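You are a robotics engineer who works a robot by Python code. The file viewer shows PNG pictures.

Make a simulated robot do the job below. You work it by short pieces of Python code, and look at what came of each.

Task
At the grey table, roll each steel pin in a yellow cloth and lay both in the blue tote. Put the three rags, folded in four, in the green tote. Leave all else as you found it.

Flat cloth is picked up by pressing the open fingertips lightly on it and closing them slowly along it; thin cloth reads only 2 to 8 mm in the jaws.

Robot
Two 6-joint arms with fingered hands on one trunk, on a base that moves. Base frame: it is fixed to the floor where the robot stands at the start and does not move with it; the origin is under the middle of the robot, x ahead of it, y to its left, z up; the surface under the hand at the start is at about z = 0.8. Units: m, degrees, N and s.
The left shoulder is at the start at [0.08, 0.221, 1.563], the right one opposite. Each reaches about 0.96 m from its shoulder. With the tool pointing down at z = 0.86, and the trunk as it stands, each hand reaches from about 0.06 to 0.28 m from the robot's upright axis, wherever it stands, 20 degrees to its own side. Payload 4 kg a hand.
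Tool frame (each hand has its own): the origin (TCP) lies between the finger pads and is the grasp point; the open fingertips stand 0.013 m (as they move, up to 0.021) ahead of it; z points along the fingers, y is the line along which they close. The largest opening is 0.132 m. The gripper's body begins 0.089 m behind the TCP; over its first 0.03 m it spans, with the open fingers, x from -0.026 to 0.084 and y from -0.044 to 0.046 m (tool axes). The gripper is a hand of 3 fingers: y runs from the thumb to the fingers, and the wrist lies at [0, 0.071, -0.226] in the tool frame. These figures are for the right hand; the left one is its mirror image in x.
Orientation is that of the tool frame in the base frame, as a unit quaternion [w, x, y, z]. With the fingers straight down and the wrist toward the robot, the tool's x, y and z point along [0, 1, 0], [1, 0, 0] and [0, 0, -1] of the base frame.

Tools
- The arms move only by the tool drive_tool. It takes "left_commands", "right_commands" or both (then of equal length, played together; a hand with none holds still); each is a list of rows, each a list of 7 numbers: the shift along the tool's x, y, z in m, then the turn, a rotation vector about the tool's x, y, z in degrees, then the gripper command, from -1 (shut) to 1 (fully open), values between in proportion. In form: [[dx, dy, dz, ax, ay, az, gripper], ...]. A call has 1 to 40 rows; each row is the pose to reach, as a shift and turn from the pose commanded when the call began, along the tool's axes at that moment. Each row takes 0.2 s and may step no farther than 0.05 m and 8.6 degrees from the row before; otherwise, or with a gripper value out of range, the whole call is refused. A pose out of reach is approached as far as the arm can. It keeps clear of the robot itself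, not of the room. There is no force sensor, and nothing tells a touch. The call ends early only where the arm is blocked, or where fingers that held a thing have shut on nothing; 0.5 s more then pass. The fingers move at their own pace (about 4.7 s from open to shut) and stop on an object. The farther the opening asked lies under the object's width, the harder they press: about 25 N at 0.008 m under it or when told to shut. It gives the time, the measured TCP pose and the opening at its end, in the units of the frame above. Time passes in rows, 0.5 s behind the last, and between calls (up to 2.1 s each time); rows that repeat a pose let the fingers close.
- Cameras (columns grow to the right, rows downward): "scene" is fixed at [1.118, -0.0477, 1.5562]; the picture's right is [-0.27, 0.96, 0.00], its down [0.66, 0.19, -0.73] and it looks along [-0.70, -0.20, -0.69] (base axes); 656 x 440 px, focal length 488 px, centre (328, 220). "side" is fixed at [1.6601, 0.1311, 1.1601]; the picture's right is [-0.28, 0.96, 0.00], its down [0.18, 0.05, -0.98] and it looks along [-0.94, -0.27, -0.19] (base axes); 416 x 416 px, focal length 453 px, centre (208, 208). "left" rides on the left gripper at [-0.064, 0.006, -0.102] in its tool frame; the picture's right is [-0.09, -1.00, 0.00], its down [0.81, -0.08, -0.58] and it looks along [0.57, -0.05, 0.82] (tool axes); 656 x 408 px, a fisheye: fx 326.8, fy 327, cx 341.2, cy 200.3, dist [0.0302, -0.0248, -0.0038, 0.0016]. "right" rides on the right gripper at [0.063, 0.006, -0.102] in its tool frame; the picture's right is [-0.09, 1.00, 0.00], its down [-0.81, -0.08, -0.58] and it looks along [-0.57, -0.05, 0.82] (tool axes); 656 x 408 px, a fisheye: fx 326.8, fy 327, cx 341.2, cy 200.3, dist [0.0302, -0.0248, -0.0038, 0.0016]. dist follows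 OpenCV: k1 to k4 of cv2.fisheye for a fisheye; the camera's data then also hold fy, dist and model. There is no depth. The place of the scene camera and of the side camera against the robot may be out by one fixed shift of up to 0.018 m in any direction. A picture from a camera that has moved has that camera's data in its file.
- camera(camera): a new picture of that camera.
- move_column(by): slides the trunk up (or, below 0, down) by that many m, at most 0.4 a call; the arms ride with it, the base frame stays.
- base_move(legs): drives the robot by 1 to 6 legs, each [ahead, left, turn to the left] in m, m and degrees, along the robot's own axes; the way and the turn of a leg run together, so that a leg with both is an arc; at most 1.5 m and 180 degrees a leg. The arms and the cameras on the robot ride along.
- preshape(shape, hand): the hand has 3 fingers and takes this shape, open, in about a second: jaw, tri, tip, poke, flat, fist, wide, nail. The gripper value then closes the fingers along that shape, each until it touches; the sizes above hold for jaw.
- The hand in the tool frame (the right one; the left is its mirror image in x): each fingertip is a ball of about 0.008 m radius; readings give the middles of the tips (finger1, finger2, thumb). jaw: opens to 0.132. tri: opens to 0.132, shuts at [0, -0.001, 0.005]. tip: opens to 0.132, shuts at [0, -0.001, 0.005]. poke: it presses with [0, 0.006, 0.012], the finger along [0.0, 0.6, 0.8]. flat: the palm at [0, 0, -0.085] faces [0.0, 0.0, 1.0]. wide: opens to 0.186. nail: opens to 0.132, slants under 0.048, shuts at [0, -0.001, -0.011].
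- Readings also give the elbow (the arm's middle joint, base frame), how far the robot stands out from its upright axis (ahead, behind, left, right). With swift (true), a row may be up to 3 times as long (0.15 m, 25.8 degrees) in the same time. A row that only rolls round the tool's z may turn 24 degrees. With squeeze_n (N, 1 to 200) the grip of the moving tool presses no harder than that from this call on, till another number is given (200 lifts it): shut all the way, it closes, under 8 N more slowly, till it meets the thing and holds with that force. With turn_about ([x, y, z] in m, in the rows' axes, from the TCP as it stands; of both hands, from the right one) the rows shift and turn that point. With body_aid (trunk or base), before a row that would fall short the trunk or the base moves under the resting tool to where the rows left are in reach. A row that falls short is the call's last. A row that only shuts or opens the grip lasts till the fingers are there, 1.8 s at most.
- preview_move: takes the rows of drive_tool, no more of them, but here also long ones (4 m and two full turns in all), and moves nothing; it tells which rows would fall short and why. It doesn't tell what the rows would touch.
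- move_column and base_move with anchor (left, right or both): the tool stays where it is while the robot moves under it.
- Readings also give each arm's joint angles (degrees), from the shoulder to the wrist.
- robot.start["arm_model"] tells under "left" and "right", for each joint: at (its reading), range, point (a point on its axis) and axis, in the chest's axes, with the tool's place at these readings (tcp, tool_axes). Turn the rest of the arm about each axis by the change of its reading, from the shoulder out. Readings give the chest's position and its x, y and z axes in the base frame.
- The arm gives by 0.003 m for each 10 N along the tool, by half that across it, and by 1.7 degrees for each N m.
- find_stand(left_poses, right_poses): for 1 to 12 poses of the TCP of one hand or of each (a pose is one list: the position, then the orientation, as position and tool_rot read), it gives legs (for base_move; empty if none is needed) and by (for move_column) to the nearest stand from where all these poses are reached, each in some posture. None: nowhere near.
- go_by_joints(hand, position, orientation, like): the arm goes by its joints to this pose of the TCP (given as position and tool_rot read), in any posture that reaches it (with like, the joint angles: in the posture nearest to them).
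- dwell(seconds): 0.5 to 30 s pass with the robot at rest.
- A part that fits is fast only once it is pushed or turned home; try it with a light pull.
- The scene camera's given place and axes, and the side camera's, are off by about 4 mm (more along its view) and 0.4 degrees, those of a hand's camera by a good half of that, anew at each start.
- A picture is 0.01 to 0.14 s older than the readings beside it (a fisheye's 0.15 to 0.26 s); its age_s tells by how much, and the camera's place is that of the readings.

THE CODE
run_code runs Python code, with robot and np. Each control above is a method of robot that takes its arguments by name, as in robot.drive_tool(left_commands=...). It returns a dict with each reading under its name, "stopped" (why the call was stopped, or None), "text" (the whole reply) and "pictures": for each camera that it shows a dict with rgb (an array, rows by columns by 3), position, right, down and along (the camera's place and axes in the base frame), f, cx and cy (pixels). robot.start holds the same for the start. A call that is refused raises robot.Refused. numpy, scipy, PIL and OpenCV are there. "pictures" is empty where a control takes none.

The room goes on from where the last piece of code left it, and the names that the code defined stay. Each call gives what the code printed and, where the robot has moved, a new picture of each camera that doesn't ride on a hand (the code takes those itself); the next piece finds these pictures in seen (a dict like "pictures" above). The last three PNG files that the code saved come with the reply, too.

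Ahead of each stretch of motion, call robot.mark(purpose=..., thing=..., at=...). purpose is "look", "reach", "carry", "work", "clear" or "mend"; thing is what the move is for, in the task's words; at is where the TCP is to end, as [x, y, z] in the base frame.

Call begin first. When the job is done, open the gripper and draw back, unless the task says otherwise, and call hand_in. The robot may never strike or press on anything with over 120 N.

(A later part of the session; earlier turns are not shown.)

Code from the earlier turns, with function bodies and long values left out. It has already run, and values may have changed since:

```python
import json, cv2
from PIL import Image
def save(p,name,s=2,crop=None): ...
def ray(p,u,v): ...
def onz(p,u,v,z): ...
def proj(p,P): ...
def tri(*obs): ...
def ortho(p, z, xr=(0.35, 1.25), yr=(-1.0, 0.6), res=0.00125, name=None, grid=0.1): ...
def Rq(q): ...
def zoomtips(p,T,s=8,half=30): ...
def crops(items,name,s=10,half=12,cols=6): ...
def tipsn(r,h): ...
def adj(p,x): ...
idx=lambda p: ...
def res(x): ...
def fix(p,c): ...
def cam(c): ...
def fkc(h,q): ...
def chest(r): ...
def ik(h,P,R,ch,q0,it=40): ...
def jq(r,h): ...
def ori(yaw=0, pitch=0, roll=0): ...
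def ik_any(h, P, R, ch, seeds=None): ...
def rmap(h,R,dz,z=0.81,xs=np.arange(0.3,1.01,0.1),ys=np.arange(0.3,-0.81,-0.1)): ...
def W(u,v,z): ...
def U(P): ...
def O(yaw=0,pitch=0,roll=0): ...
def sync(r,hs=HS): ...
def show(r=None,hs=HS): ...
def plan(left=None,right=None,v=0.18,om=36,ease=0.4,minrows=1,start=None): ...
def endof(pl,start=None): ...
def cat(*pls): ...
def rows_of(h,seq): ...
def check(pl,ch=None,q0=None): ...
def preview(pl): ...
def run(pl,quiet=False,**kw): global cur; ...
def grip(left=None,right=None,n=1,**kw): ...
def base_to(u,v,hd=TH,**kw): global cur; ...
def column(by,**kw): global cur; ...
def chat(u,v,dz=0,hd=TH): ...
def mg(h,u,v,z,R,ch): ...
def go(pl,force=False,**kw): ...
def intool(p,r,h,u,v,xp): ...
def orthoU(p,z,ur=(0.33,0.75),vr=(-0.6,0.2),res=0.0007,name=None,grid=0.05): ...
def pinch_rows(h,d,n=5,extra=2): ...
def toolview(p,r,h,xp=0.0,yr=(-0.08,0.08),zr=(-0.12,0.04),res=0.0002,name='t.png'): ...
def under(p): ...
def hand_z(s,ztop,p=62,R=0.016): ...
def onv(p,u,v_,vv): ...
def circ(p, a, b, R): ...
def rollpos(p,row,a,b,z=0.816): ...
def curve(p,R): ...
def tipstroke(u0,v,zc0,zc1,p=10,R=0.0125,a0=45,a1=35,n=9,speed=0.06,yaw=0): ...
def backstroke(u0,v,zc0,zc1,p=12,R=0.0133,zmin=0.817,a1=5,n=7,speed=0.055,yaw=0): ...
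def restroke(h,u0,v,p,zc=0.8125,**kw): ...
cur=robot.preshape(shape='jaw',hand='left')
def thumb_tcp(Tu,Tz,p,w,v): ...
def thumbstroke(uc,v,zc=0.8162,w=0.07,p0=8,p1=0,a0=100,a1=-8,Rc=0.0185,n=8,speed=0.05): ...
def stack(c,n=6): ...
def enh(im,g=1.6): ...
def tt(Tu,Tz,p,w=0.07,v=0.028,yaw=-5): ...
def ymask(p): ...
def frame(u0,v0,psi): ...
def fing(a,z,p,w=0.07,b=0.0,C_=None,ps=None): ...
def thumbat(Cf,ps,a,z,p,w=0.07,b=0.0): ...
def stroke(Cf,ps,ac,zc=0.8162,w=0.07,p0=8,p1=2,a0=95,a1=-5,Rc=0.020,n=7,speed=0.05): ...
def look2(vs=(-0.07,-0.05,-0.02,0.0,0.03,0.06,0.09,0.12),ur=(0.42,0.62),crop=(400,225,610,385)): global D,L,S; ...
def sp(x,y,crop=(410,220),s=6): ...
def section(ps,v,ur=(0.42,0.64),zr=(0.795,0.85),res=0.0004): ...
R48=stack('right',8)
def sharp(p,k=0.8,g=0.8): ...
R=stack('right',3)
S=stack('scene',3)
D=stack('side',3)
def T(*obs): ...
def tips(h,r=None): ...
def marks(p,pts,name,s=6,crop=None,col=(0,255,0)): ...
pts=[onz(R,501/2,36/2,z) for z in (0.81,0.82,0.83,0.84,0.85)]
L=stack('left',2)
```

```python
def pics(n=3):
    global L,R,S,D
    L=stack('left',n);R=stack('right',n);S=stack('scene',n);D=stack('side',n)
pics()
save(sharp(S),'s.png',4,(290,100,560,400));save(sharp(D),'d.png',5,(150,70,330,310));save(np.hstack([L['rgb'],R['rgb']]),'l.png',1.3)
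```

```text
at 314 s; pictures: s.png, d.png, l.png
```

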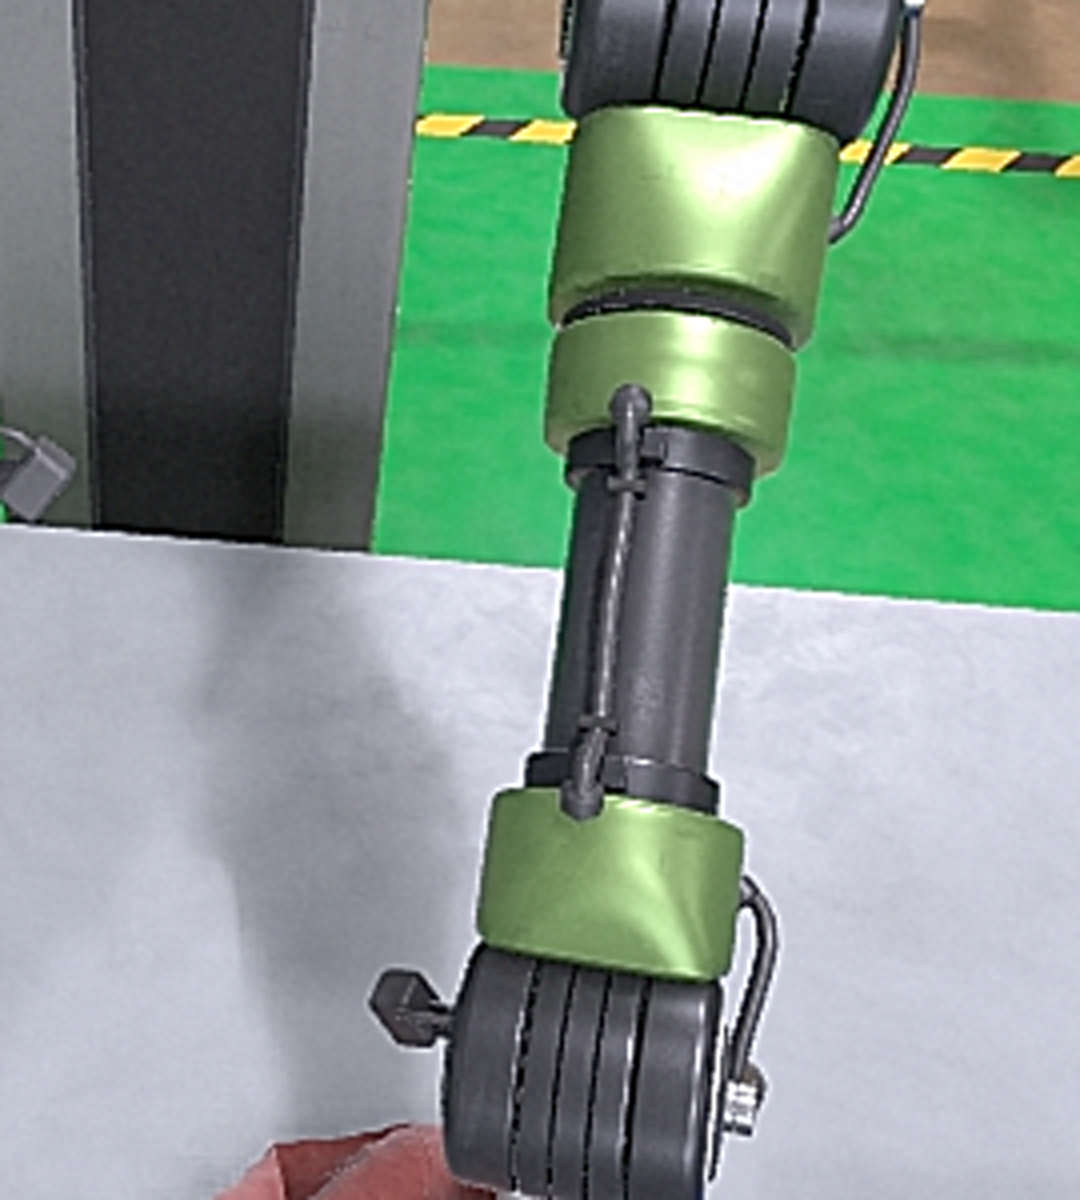

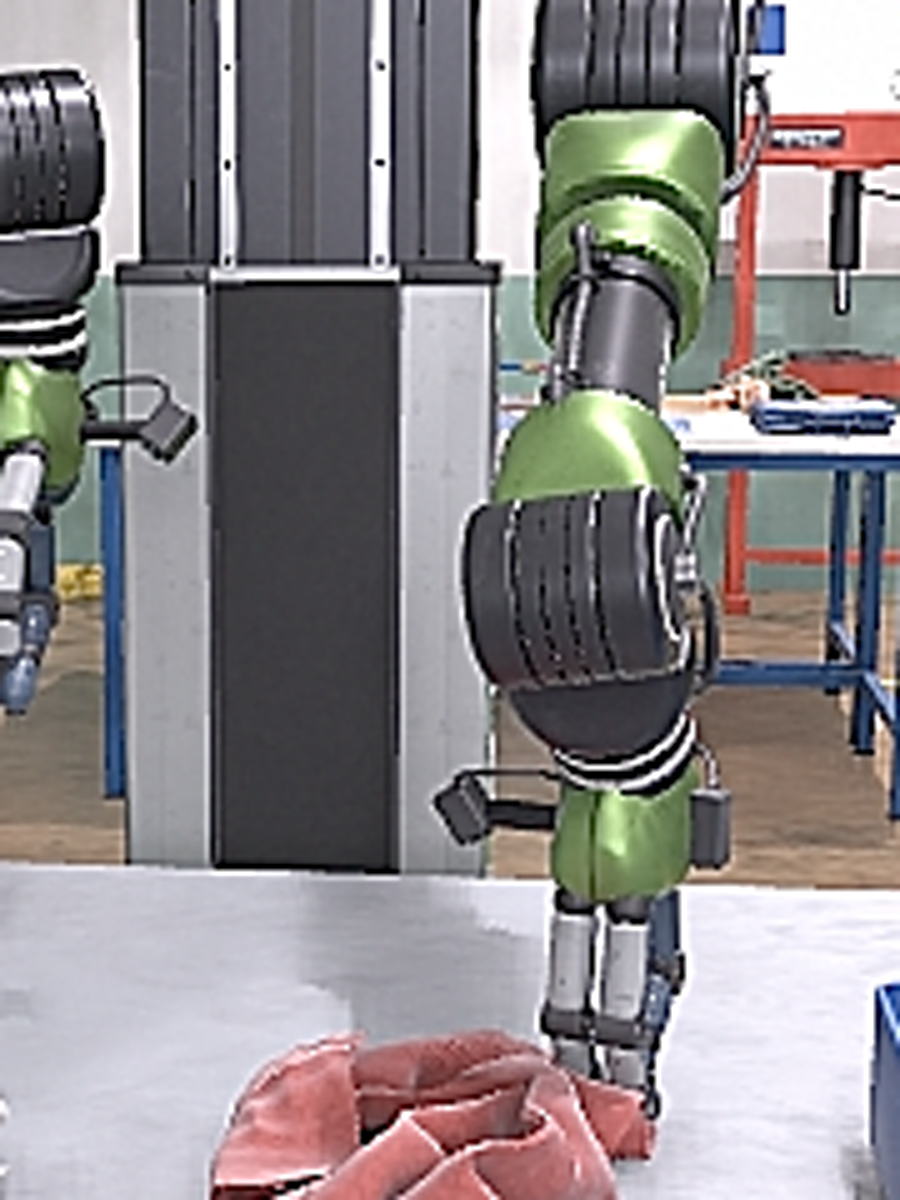

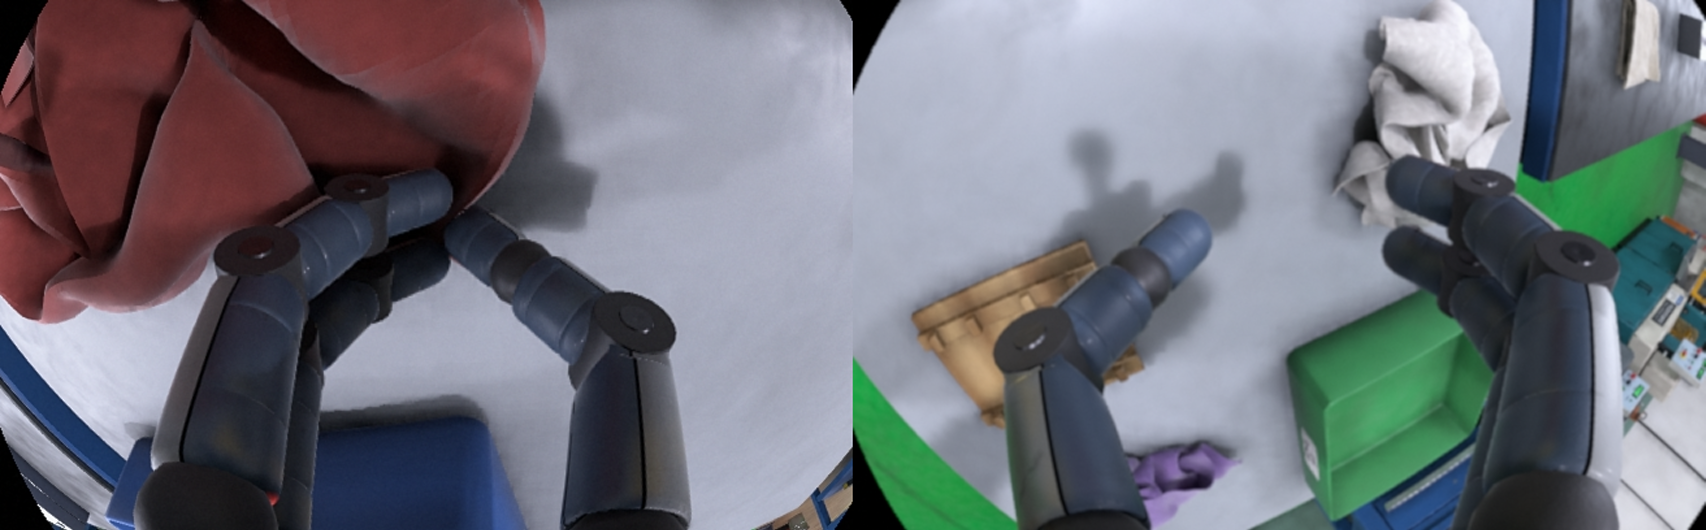

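```python
ch=chest(cur)
for u,v in ((0.62,-0.17),(0.68,-0.17),(0.72,-0.15),(0.76,-0.15),(0.62,-0.25),(0.68,-0.25)):
    best=[]
    for y in (-60,-45,-30,-15,0):
        for p in (55,70,85,100):
            for r in (-30,0,30):
                m=mg('left',u,v,1.24,O(y,p,r),ch)
                if m is not None: best.append((m,y,p,r))
    print(u,v,sorted(best)[::-1][:7],[b for b in best if b[3]==0 and b[1]==-15])
```

```text
0.62 -0.17 [(14, -30, 100, -30), (14, -60, 100, 0), (12, 0, 100, 30), (10, -15, 100, 30), (10, -45, 100, 0), (9, -15, 100, -30), (8, 0, 100, 0)] [(-10, -15, 55, 0), (-9, -15, 70, 0), (-3, -15, 85, 0), (6, -15, 100, 0)]
0.68 -0.17 [(20, 0, 100, 30), (20, -30, 100, -30), (19, -60, 100, 0), (15, -45, 100, 0), (13, -15, 100, 30), (13, -15, 100, -30), (10, 0, 100, 0)] [(-6, -15, 55, 0), (-3, -15, 70, 0), (0, -15, 85, 0), (9, -15, 100, 0)]
0.72 -0.15 [(21, 0, 100, 30), (21, -30, 100, -30), (19, -45, 100, 0), (19, -60, 100, 0), (18, -15, 100, -30), (15, 0, 85, 30), (15, -15, 100, 30)] [(-7, -15, 55, 0), (0, -15, 70, 0), (4, -15, 85, 0), (11, -15, 100, 0)]
0.76 -0.15 [(25, 0, 100, 30), (24, -45, 100, 0), (23, -15, 100, -30), (23, -30, 100, -30), (21, -60, 100, 0), (18, 0, 85, 30), (18, -15, 100, 30)] [(-7, -15, 55, 0), (5, -15, 70, 0), (8, -15, 85, 0), (15, -15, 100, 0)]
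0.62 -0.25 [(18, -15, 100, 30), (17, -45, 100, -30), (13, 0, 100, 0), (12, -30, 100, 30), (12, -60, 100, 0), (11, -30, 100, -30), (9, -15, 100, 0)] [(-7, -15, 55, 0), (-4, -15, 70, 0), (0, -15, 85, 0), (9, -15, 100, 0)]
0.68 -0.25 [(21, -15, 100, 30), (21, -45, 100, -30), (18, -60, 100, 0), (17, -30, 100, -30), (16, 0, 100, 0), (15, 0, 100, 30), (14, -15, 85, 30)] [(-8, -15, 55, 0), (0, -15, 70, 0), (4, -15, 85, 0), (12, -15, 100, 0)]
at 314 s; pictures: none, as the robot has not moved
```

```python
go(plan(left=[(W(0.73,-0.10,0.87),O(-19,11),0,0.15),(W(0.72,-0.13,1.05),O(-14,50),0,0.25),(W(0.70,-0.16,1.235),O(-10,94),0,0.25)],om=41))
```

```text
left 15 rows margins [15, 11, 8, 8, 9, 12, 15, 20, 20, 16, 12, 9, 8, 7, 7] q end [-17. -38. 140.  -7. -48.   9.] maxdq 15
NOTE ["left joints allow a turn about the tool's z of: [170.0, -160.0]"]
t 318.3 stopped None base [0.3008, -0.2602, 9.1] chest z 1.5775
  left uvz [ 0.7005 -0.1588  1.2341] err mm [ 0.5  1.2 -0.9] deg [-0.1  0.4 -0.1] w 0.0 tips [[-0.0111, 0.004, 0.0047], [0.0123, 0.0001, 0.0031], [0.0, -0.0094, 0.0035]] q [-15.7, -38.2, 0.0, 139.7, -5.5, -47.9, 6.8]
at 318 s; pictures: scene, side
```

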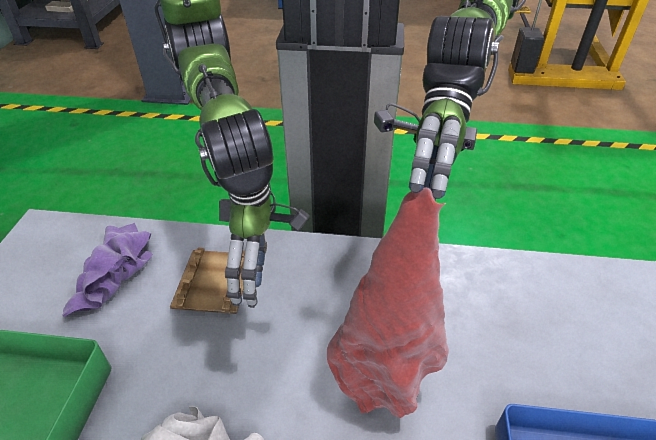

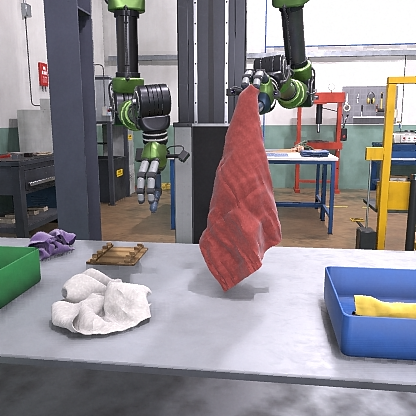

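```python
pics(2)
save(sharp(S),'s.png',5,(300,170,480,430));save(sharp(D),'d.png',5,(170,70,310,310));save(np.hstack([L['rgb'],R['rgb']]),'l.png',1.3)
```

```text
at 321 s; pictures: s.png, d.png, l.png
```

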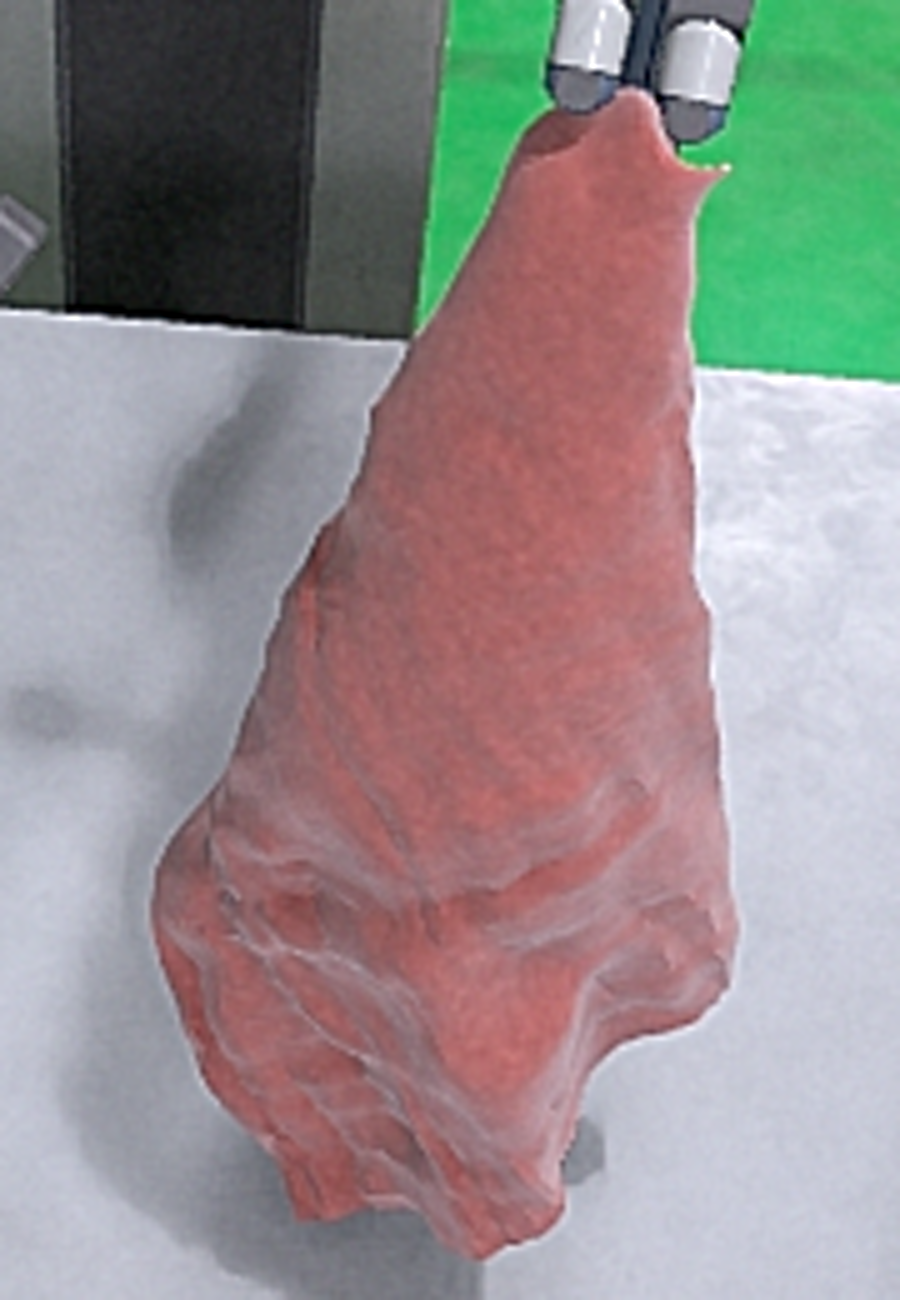

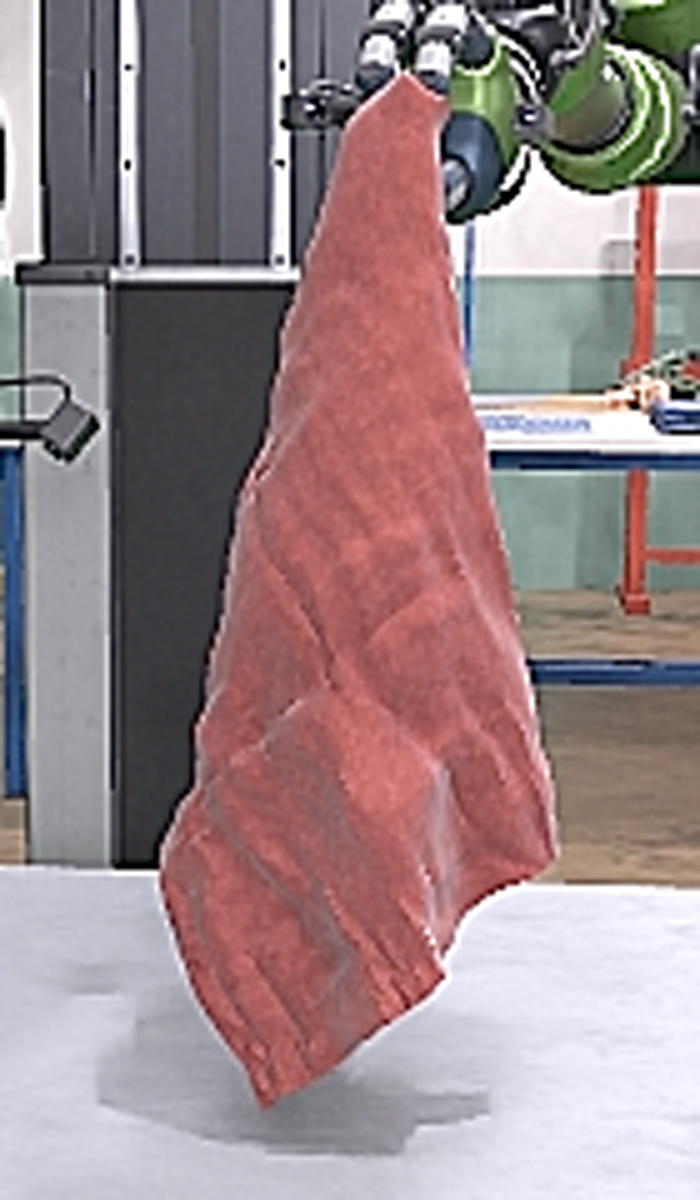

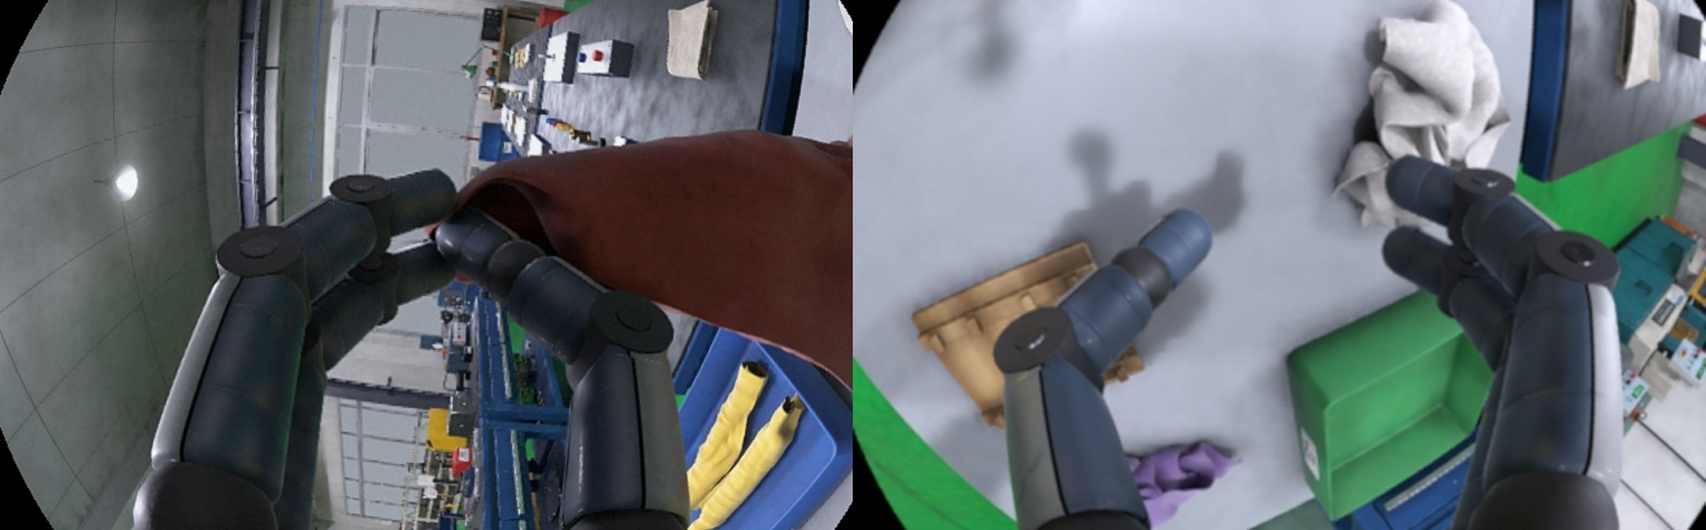

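```python
print('C');T((S,300+300/5,170+1220/5),(D,170+265/5,70+1108/5))
print('rightmost');T((S,300+160/5,170+900/5),(D,170+162/5,70+870/5))
print('leftmost');T((S,300+732/5,170+980/5),(D,170+555/5,70+858/5))
for u,v,z in ((0.56,-0.25,1.03),(0.60,-0.23,1.0),(0.66,-0.22,0.96)):
    print((u,v,z),[((y,p,r),mg('right',u,v,z,O(y,p,r),ch)) for y,p,r in [(-90,0,40),(-90,0,55),(-90,0,70),(-70,0,55),(-50,0,55),(-50,15,50),(-30,15,50),(0,20,50)]])
```

```text
C
[ 0.7528 -0.2089  0.8081] [0.0001 0.0001]
rightmost
[ 0.6973 -0.2607  0.8962] [0.0007 0.0007]
leftmost
[ 0.7142 -0.0888  0.9127] [0.0002 0.0002]
(0.56, -0.25, 1.03) [((-90, 0, 40), 18), ((-90, 0, 55), -5), ((-90, 0, 70), 8), ((-70, 0, 55), 31), ((-50, 0, 55), 31), ((-50, 15, 50), 27), ((-30, 15, 50), 28), ((0, 20, 50), 13)]
(0.6, -0.23, 1.0) [((-90, 0, 40), 27), ((-90, 0, 55), 0), ((-90, 0, 70), 12), ((-70, 0, 55), 39), ((-50, 0, 55), 40), ((-50, 15, 50), 36), ((-30, 15, 50), 38), ((0, 20, 50), 15)]
(0.66, -0.22, 0.96) [((-90, 0, 40), 43), ((-90, 0, 55), 8), ((-90, 0, 70), 27), ((-70, 0, 55), 47), ((-50, 0, 55), 50), ((-50, 15, 50), 49), ((-30, 15, 50), 43), ((0, 20, 50), 18)]
at 321 s; pictures: none, as the robot has not moved
```

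```python
robot.mark(purpose='reach',thing='red rag second corner',at=[float(x) for x in W(0.64,-0.22,0.94)])
go(plan(right=[(W(0.59,-0.33,0.99),O(-35,14,28),0.05,0.2),(W(0.57,-0.255,0.99),O(-65,0,52),0.05,0.2)],om=41))
pics(3);R50=R
save(sharp(R,1.2),'r.png',2);save(sharp(S),'s.png',4,(260,170,480,430))
```

```text
right 12 rows margins [6, 8, 11, 16, 21, 27, 29, 30, 31, 33, 33, 34] q end [-52. -32. 110.  45. -24.  65.] maxdq 14
NOTE ["right joints allow a turn about the tool's z of: [20.0, -320.0]"]
t 325.0 stopped None base [0.3008, -0.2602, 9.1] chest z 1.5775
  right uvz [ 0.5701 -0.2547  0.9902] err mm [0.1 0.3 0.2] deg [0.2 0.2 0.3] w 0.0508 tips [[0.0121, 0.0331, 0.005], [-0.0115, 0.0331, 0.0042], [0.0, -0.0344, 0.0034]] q [-52.3, -31.7, 0.0, 109.5, 45.7, -24.0, 64.4]
at 325 s; pictures: scene, side, r.png, s.png
```

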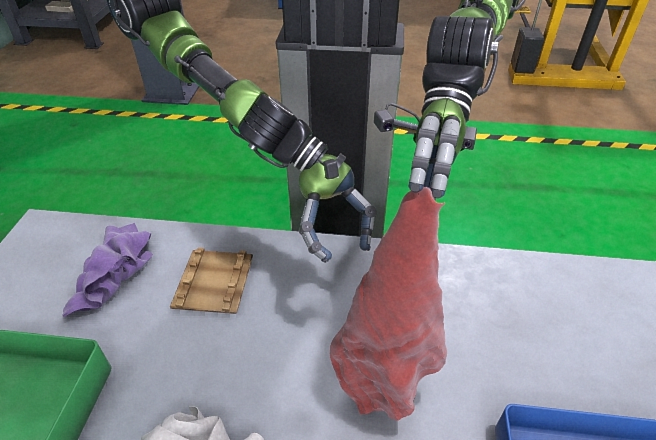

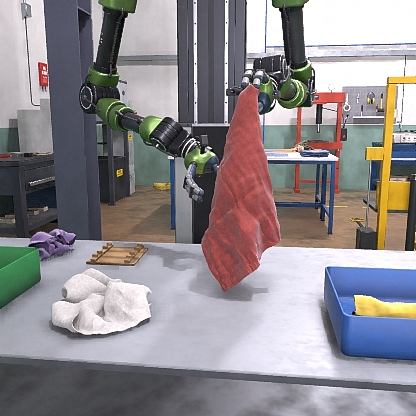

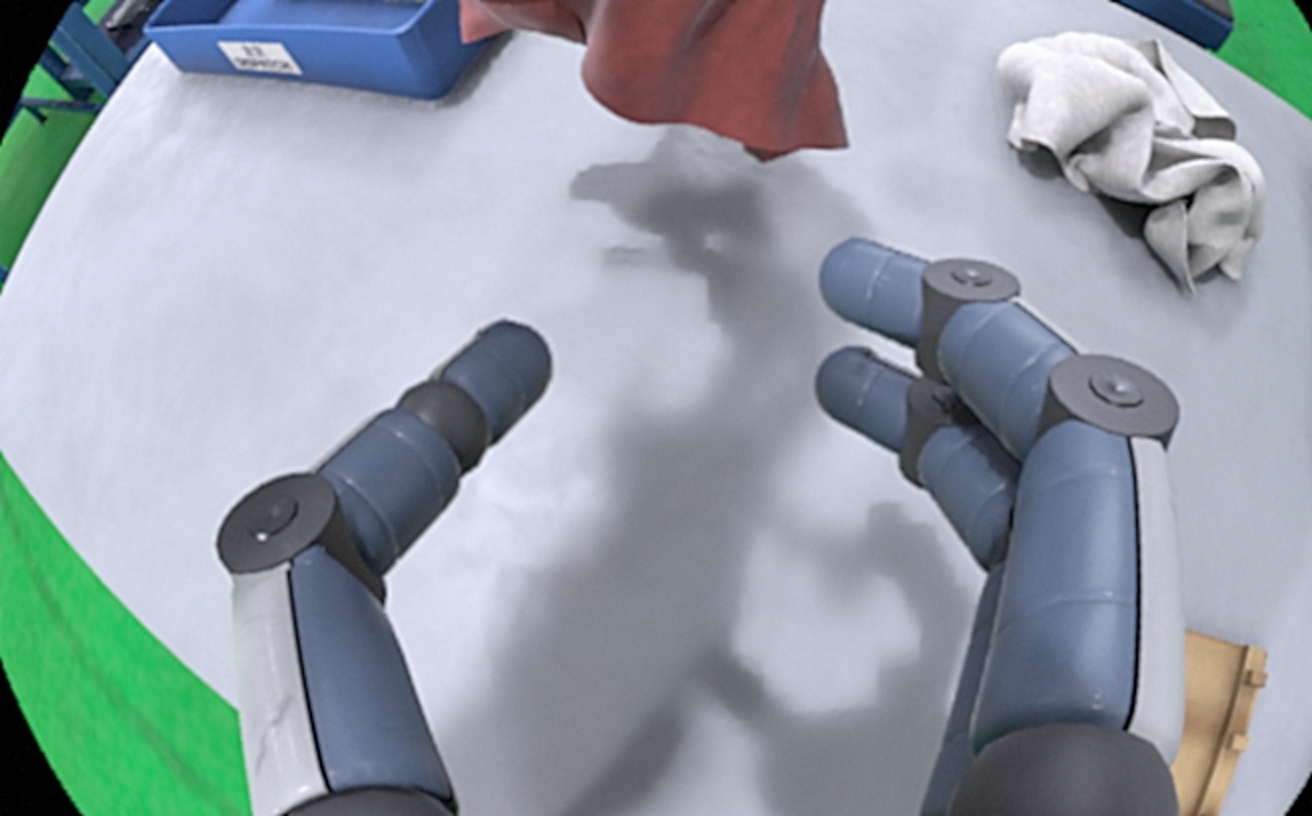

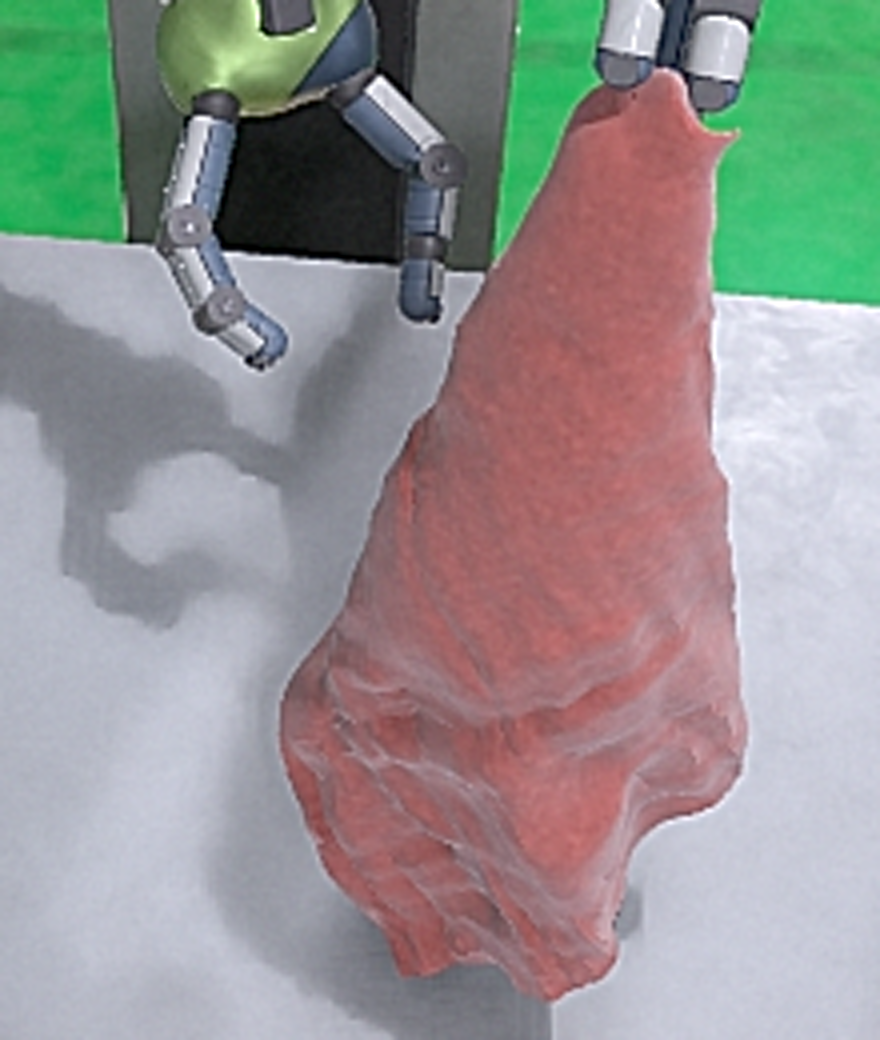

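```python
C_=T((S,260+405/4,170+975/4),(D,225,291.5))
rm=T((S,260+283/4,170+735/4),(D,202.5,244))
pts=[W(*C_),W(*rm),W(0.7142,-0.0888,0.9127)]+[W(0.70+(0.0)*f,-0.165,1.235-0.3*f) for f in (0.8,1)]
marks(sharp(R,1.2),pts,'r.png',5,(200,0,460,120))
for px in [(848,148),(462,42),(585,70),(600,100),(660,124)]:
    print(px,[U(onz(R,px[0]/2,px[1]/2,z)).round(3) for z in (0.88,0.9,0.92,0.94,0.96)])
pts=[onz(R,424,74,z) for z in (0.88,0.9,0.92,0.94)]+[onz(R,231,21,z) for z in (0.90,0.92,0.94,0.96)]+[onz(R,296,45,z) for z in (0.90,0.92,0.94,0.96)]
marks(sharp(D),pts,'d.png',7,(180,180,310,305));marks(sharp(S),pts,'s.png',6,(310,290,470,430))
```

```text
[ 0.752  -0.2059  0.8081] [0.001 0.001]
[ 0.7051 -0.2605  0.8983] [0.0005 0.0005]
(848, 148) [array([ 0.722, -0.261,  0.88 ]), array([ 0.705, -0.263,  0.9  ]), array([ 0.689, -0.264,  0.92 ]), array([ 0.672, -0.266,  0.94 ]), array([ 0.655, -0.267,  0.96 ])]
(462, 42) [array([ 0.735, -0.054,  0.88 ]), array([ 0.717, -0.074,  0.9  ]), array([ 0.699, -0.094,  0.92 ]), array([ 0.681, -0.114,  0.94 ]), array([ 0.663, -0.134,  0.96 ])]
(585, 70) [array([ 0.729, -0.132,  0.88 ]), array([ 0.711, -0.145,  0.9  ]), array([ 0.694, -0.158,  0.92 ]), array([ 0.677, -0.171,  0.94 ]), array([ 0.66 , -0.184,  0.96 ])]
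(600, 100) [array([ 0.712, -0.148,  0.88 ]), array([ 0.696, -0.16 ,  0.9  ]), array([ 0.681, -0.171,  0.92 ]), array([ 0.665, -0.183,  0.94 ]), array([ 0.649, -0.195,  0.96 ])]
(660, 124) [array([ 0.706, -0.181,  0.88 ]), array([ 0.691, -0.189,  0.9  ]), array([ 0.676, -0.198,  0.92 ]), array([ 0.661, -0.207,  0.94 ]), array([ 0.645, -0.215,  0.96 ])]
at 325 s; pictures: r.png, d.png, s.png
```

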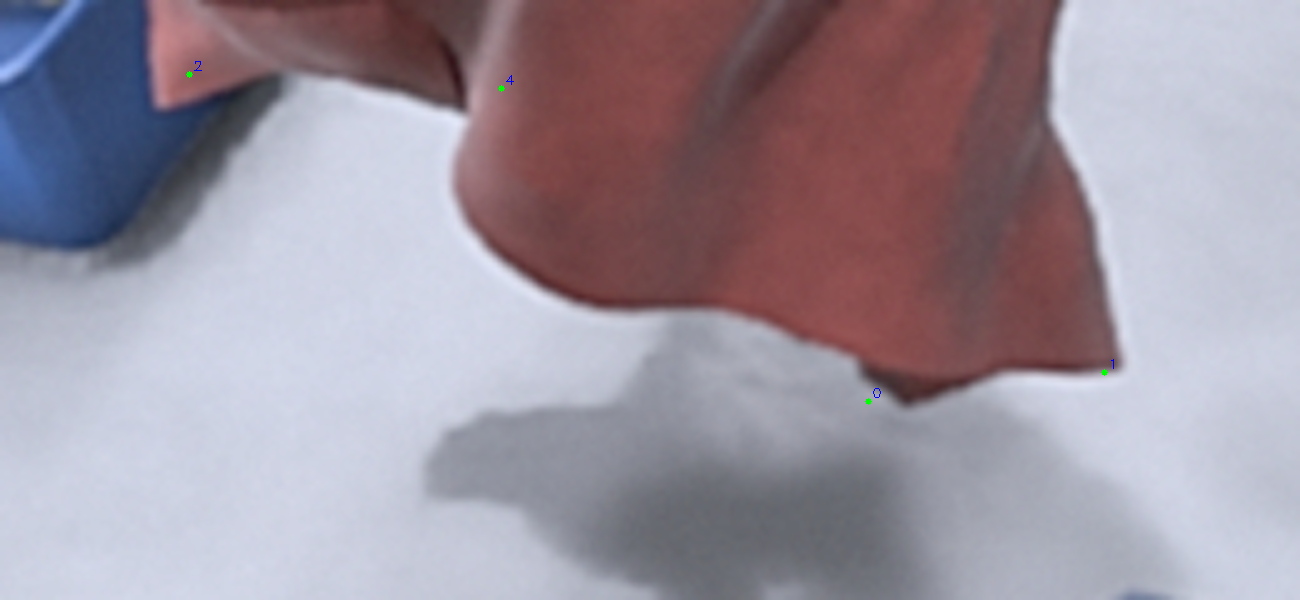

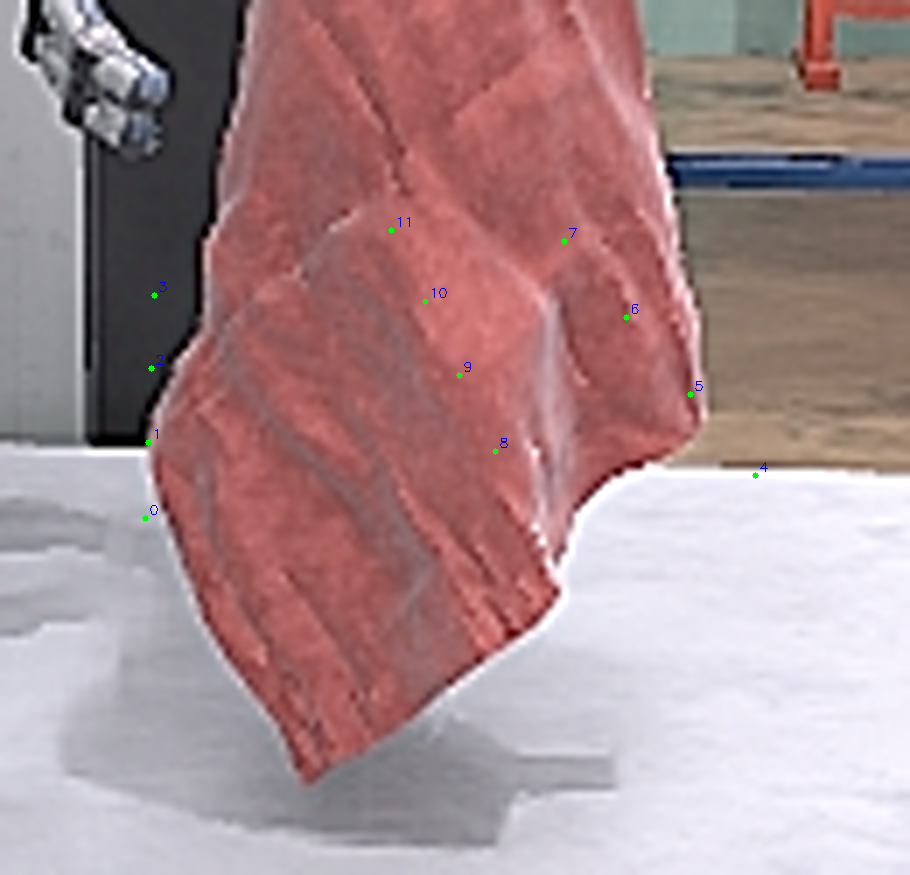

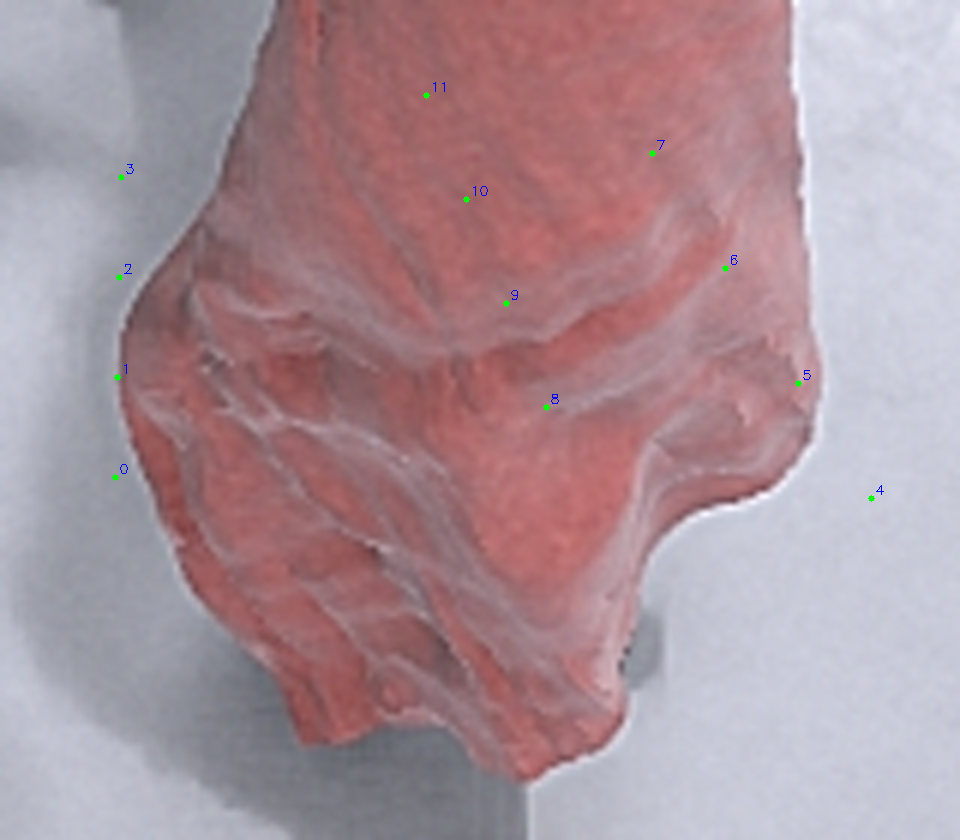

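```python
go(plan(right=[(W(0.60,-0.165,0.935),O(-62,0,84),0.05,0.15)],om=41))
pics(3);R51=R
save(sharp(R,1.2,0.7),'r.png',2);save(sharp(R,1.2,0.6),'r2.png',5,(200,0,460,170))
```

```text
right 6 rows margins [34, 37, 31, -1, -7, -8] q end [-63. -11.  62. 173. -34. -80.] maxdq 71
right hand would fall short: row 5, 6 (row 5: joint 4 at its end (1 is at the shoulder); short by 0.018 m and 5.0 degrees; another posture of the arm reaches the last pose; with body_aid the robot looks for a place from which the rows are in reach)
right fingertips at the last pose, as now bent (base frame): [[0.643, -0.093, 0.946], [0.641, -0.095, 0.923], [0.601, -0.041, 0.935]]
Traceback (most recent call last):
  File "code128", line 2, in <module>
    go(plan(right=[(W(0.60,-0.165,0.935),O(-62,0,84),0.05,0.15)],om=41))
    ~~^^^^^^^^^^^^^^^^^^^^^^^^^^^^^^^^^^^^^^^^^^^^^^^^^^^^^^^^^^^^^^^^^^
  File "code13", line 6, in go
    print(pv);raise RuntimeError('preview')
              ^^^^^^^^^^^^^^^^^^^^^^^^^^^^^
RuntimeError: preview
at 325 s; pictures: scene, side
```

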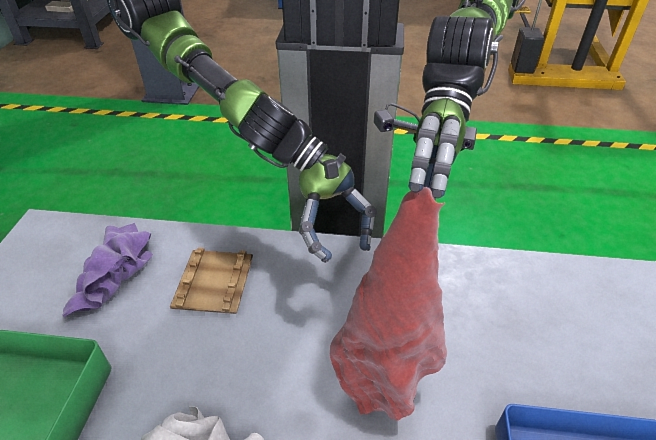

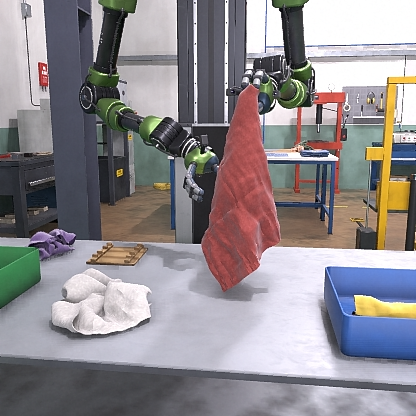

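```python
for P_,o in [((0.60,-0.165,0.945),(-50,0,72)),((0.60,-0.165,0.945),(-45,0,80)),((0.60,-0.165,0.945),(-55,-15,72)),((0.60,-0.165,0.96),(-55,15,72)),((0.60,-0.165,0.96),(-40,15,75)),((0.61,-0.15,0.96),(-60,0,64))]:
    print(P_,o);check(plan(right=[(W(*P_),O(*o),0.05,0.15)],om=41))
```

```text
(0.6, -0.165, 0.945) (-50, 0, 72)
right 6 rows margins [34, 36, 40, 44, 48, 49] q end [-49. -17.  79. 109. -32. -18.] maxdq 25
(0.6, -0.165, 0.945) (-45, 0, 80)
right 7 rows margins [34, 36, 39, 42, 47, 49, 48] q end [-44. -14.  70. 115. -45. -34.] maxdq 27
(0.6, -0.165, 0.945) (-55, -15, 72)
right 6 rows margins [34, 36, 40, 43, 33, 31] q end [-51. -15.  74. 132. -38. -28.] maxdq 31
(0.6, -0.165, 0.96) (-55, 15, 72)
right 6 rows margins [34, 37, 40, 44, 46, 47] q end [-60. -18.  86.  81. -12.   4.] maxdq 19
(0.6, -0.165, 0.96) (-40, 15, 75)
right 7 rows margins [34, 36, 38, 41, 45, 47, 48] q end [-44. -17.  83.  85. -40. -15.] maxdq 19
(0.61, -0.15, 0.96) (-60, 0, 64)
right 6 rows margins [35, 37, 41, 45, 49, 48] q end [-58. -16.  87.  85. -14.  18.] maxdq 14
at 325 s; pictures: none, as the robot has not moved
```

```python
go(plan(right=[(W(0.605,-0.155,0.950),O(-52,4,73),0.05,0.12)],om=30))
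pics(3);R51=R
save(sharp(R,1.2,0.7),'r.png',2);save(sharp(R,1.2,0.6),'r2.png',4,(200,0,520,200))
```

```text
right 7 rows margins [34, 36, 39, 42, 46, 49, 50] q end [-53. -16.  79. 110. -25. -21.] maxdq 20
NOTE ["right joints allow a turn about the tool's z of: [40.0, -280.0]"]
t 326.9 stopped None base [0.3008, -0.2602, 9.1] chest z 1.5775
  right uvz [ 0.6059 -0.1543  0.9503] err mm [0.9 0.7 0.3] deg [ 0.1 -0.  -0.3] w 0.0508 tips [[0.0121, 0.0331, 0.005], [-0.0115, 0.0331, 0.0042], [0.0, -0.0344, 0.0034]] q [-53.7, -15.3, 0.0, 79.1, 111.1, -24.8, -21.7]
at 327 s; pictures: scene, side, r.png, r2.png
```

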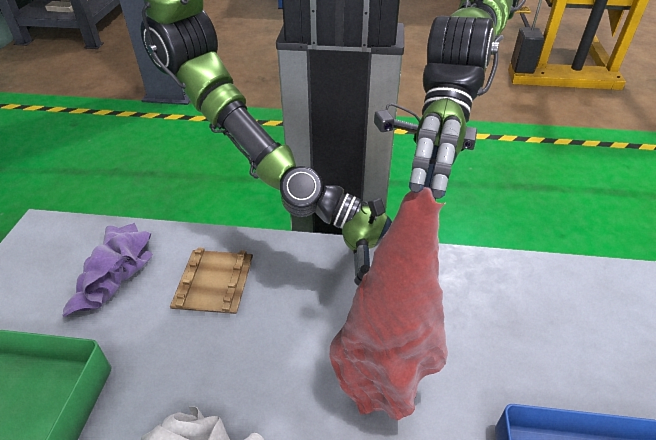

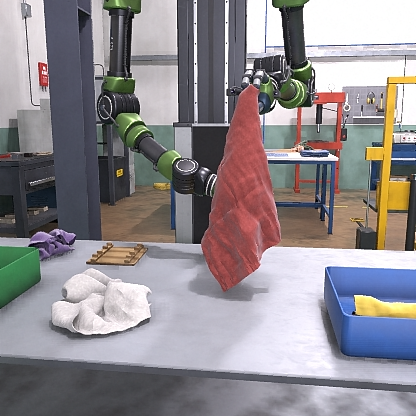

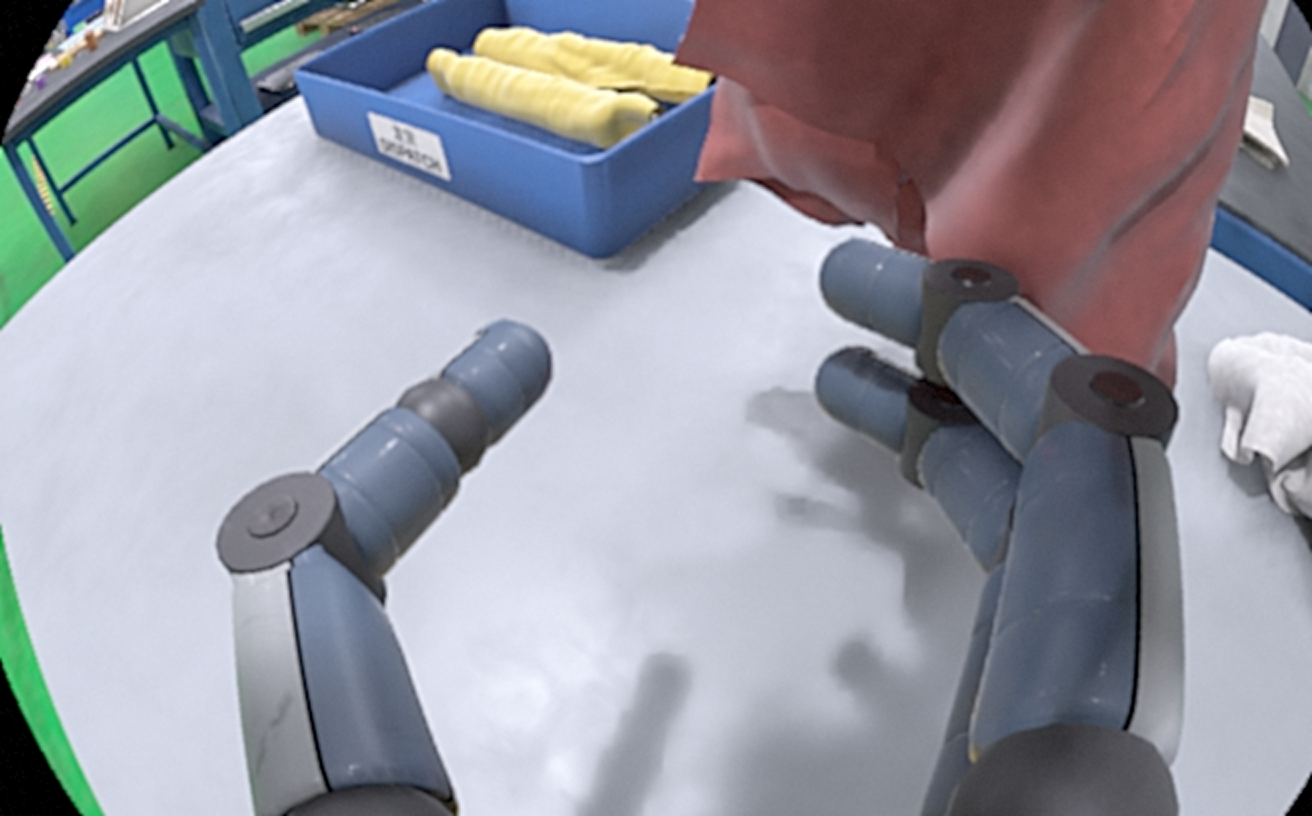

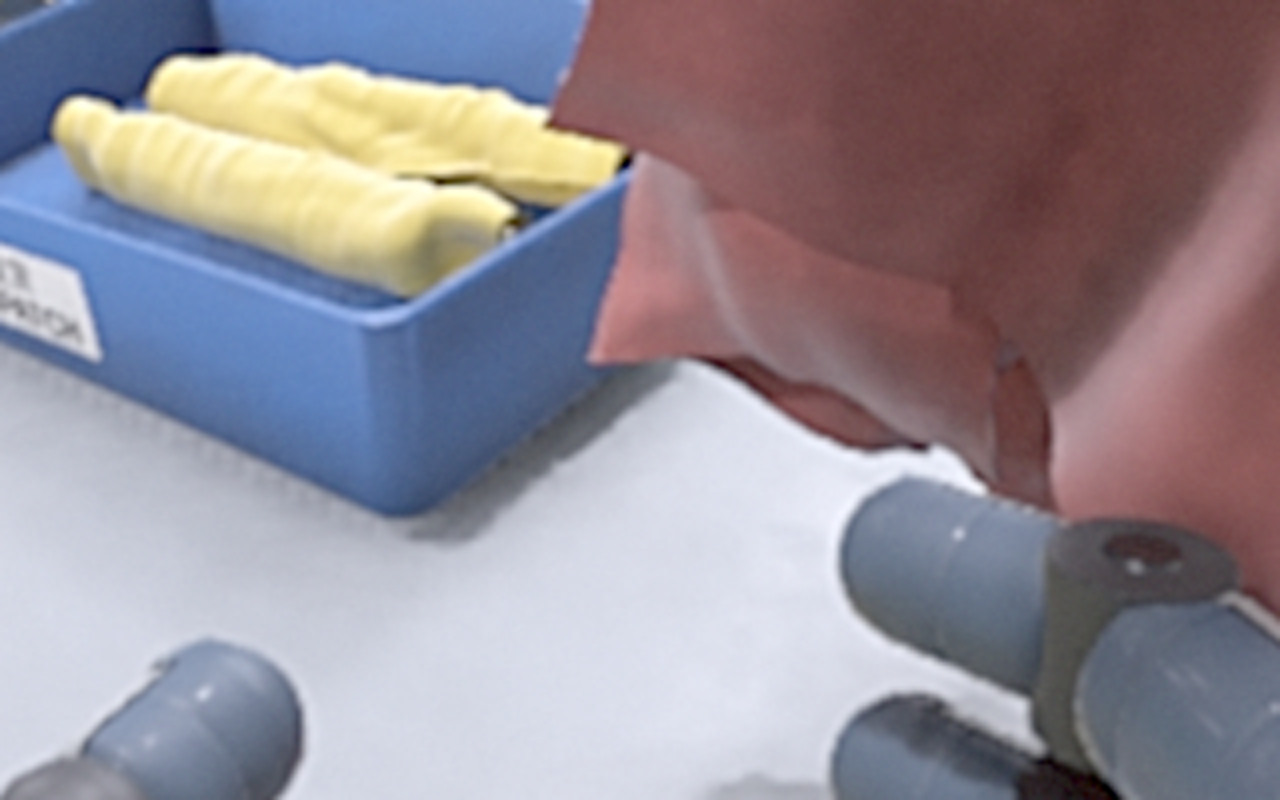

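```python
print('D');Dc=T((R50,231,21),(R51,200+590/4,361/4))
Ap=np.array(cur['left_position'])
d=ray(R51,200+549/4,125/4);d/=np.linalg.norm(d)
pts=[R51['position']+d*t for t in (0.14,0.16,0.18,0.20,0.22,0.24)]
for P in pts: print(U(P).round(3),'dist A',round(np.linalg.norm(P-Ap),3),'R50',proj(R50,P).round(),'L',proj(L,P).round())
print('AD',np.linalg.norm(W(*Dc)-Ap))
marks(sharp(D),pts,'d.png',7,(180,160,310,305));marks(sharp(L,0.8,0.6),pts,'l.png',3,(356,100,656,408))
e2=T((R50,293,38),(R51,200+1055/4,450/4))
```

```text
D
[ 0.7056 -0.0866  0.9127] [0.0001 0.0001]
[ 0.646 -0.124  0.987] dist A 0.255 R50 [190.   8.] L [718. 322.]
[ 0.661 -0.113  0.98 ] dist A 0.262 R50 [196.   1.] L [703. 321.]
[ 0.676 -0.102  0.972] dist A 0.27 R50 [200.  -5.] L [690. 320.]
[ 0.691 -0.09   0.964] dist A 0.279 R50 [204. -10.] L [677. 319.]
[ 0.705 -0.079  0.957] dist A 0.289 R50 [208. -15.] L [665. 317.]
[ 0.72  -0.068  0.949] dist A 0.3 R50 [211. -19.] L [655. 316.]
AD 0.32955838632934226
[ 0.6631 -0.1803  0.9567] [0.0032 0.0032]
at 327 s; pictures: d.png, l.png
```

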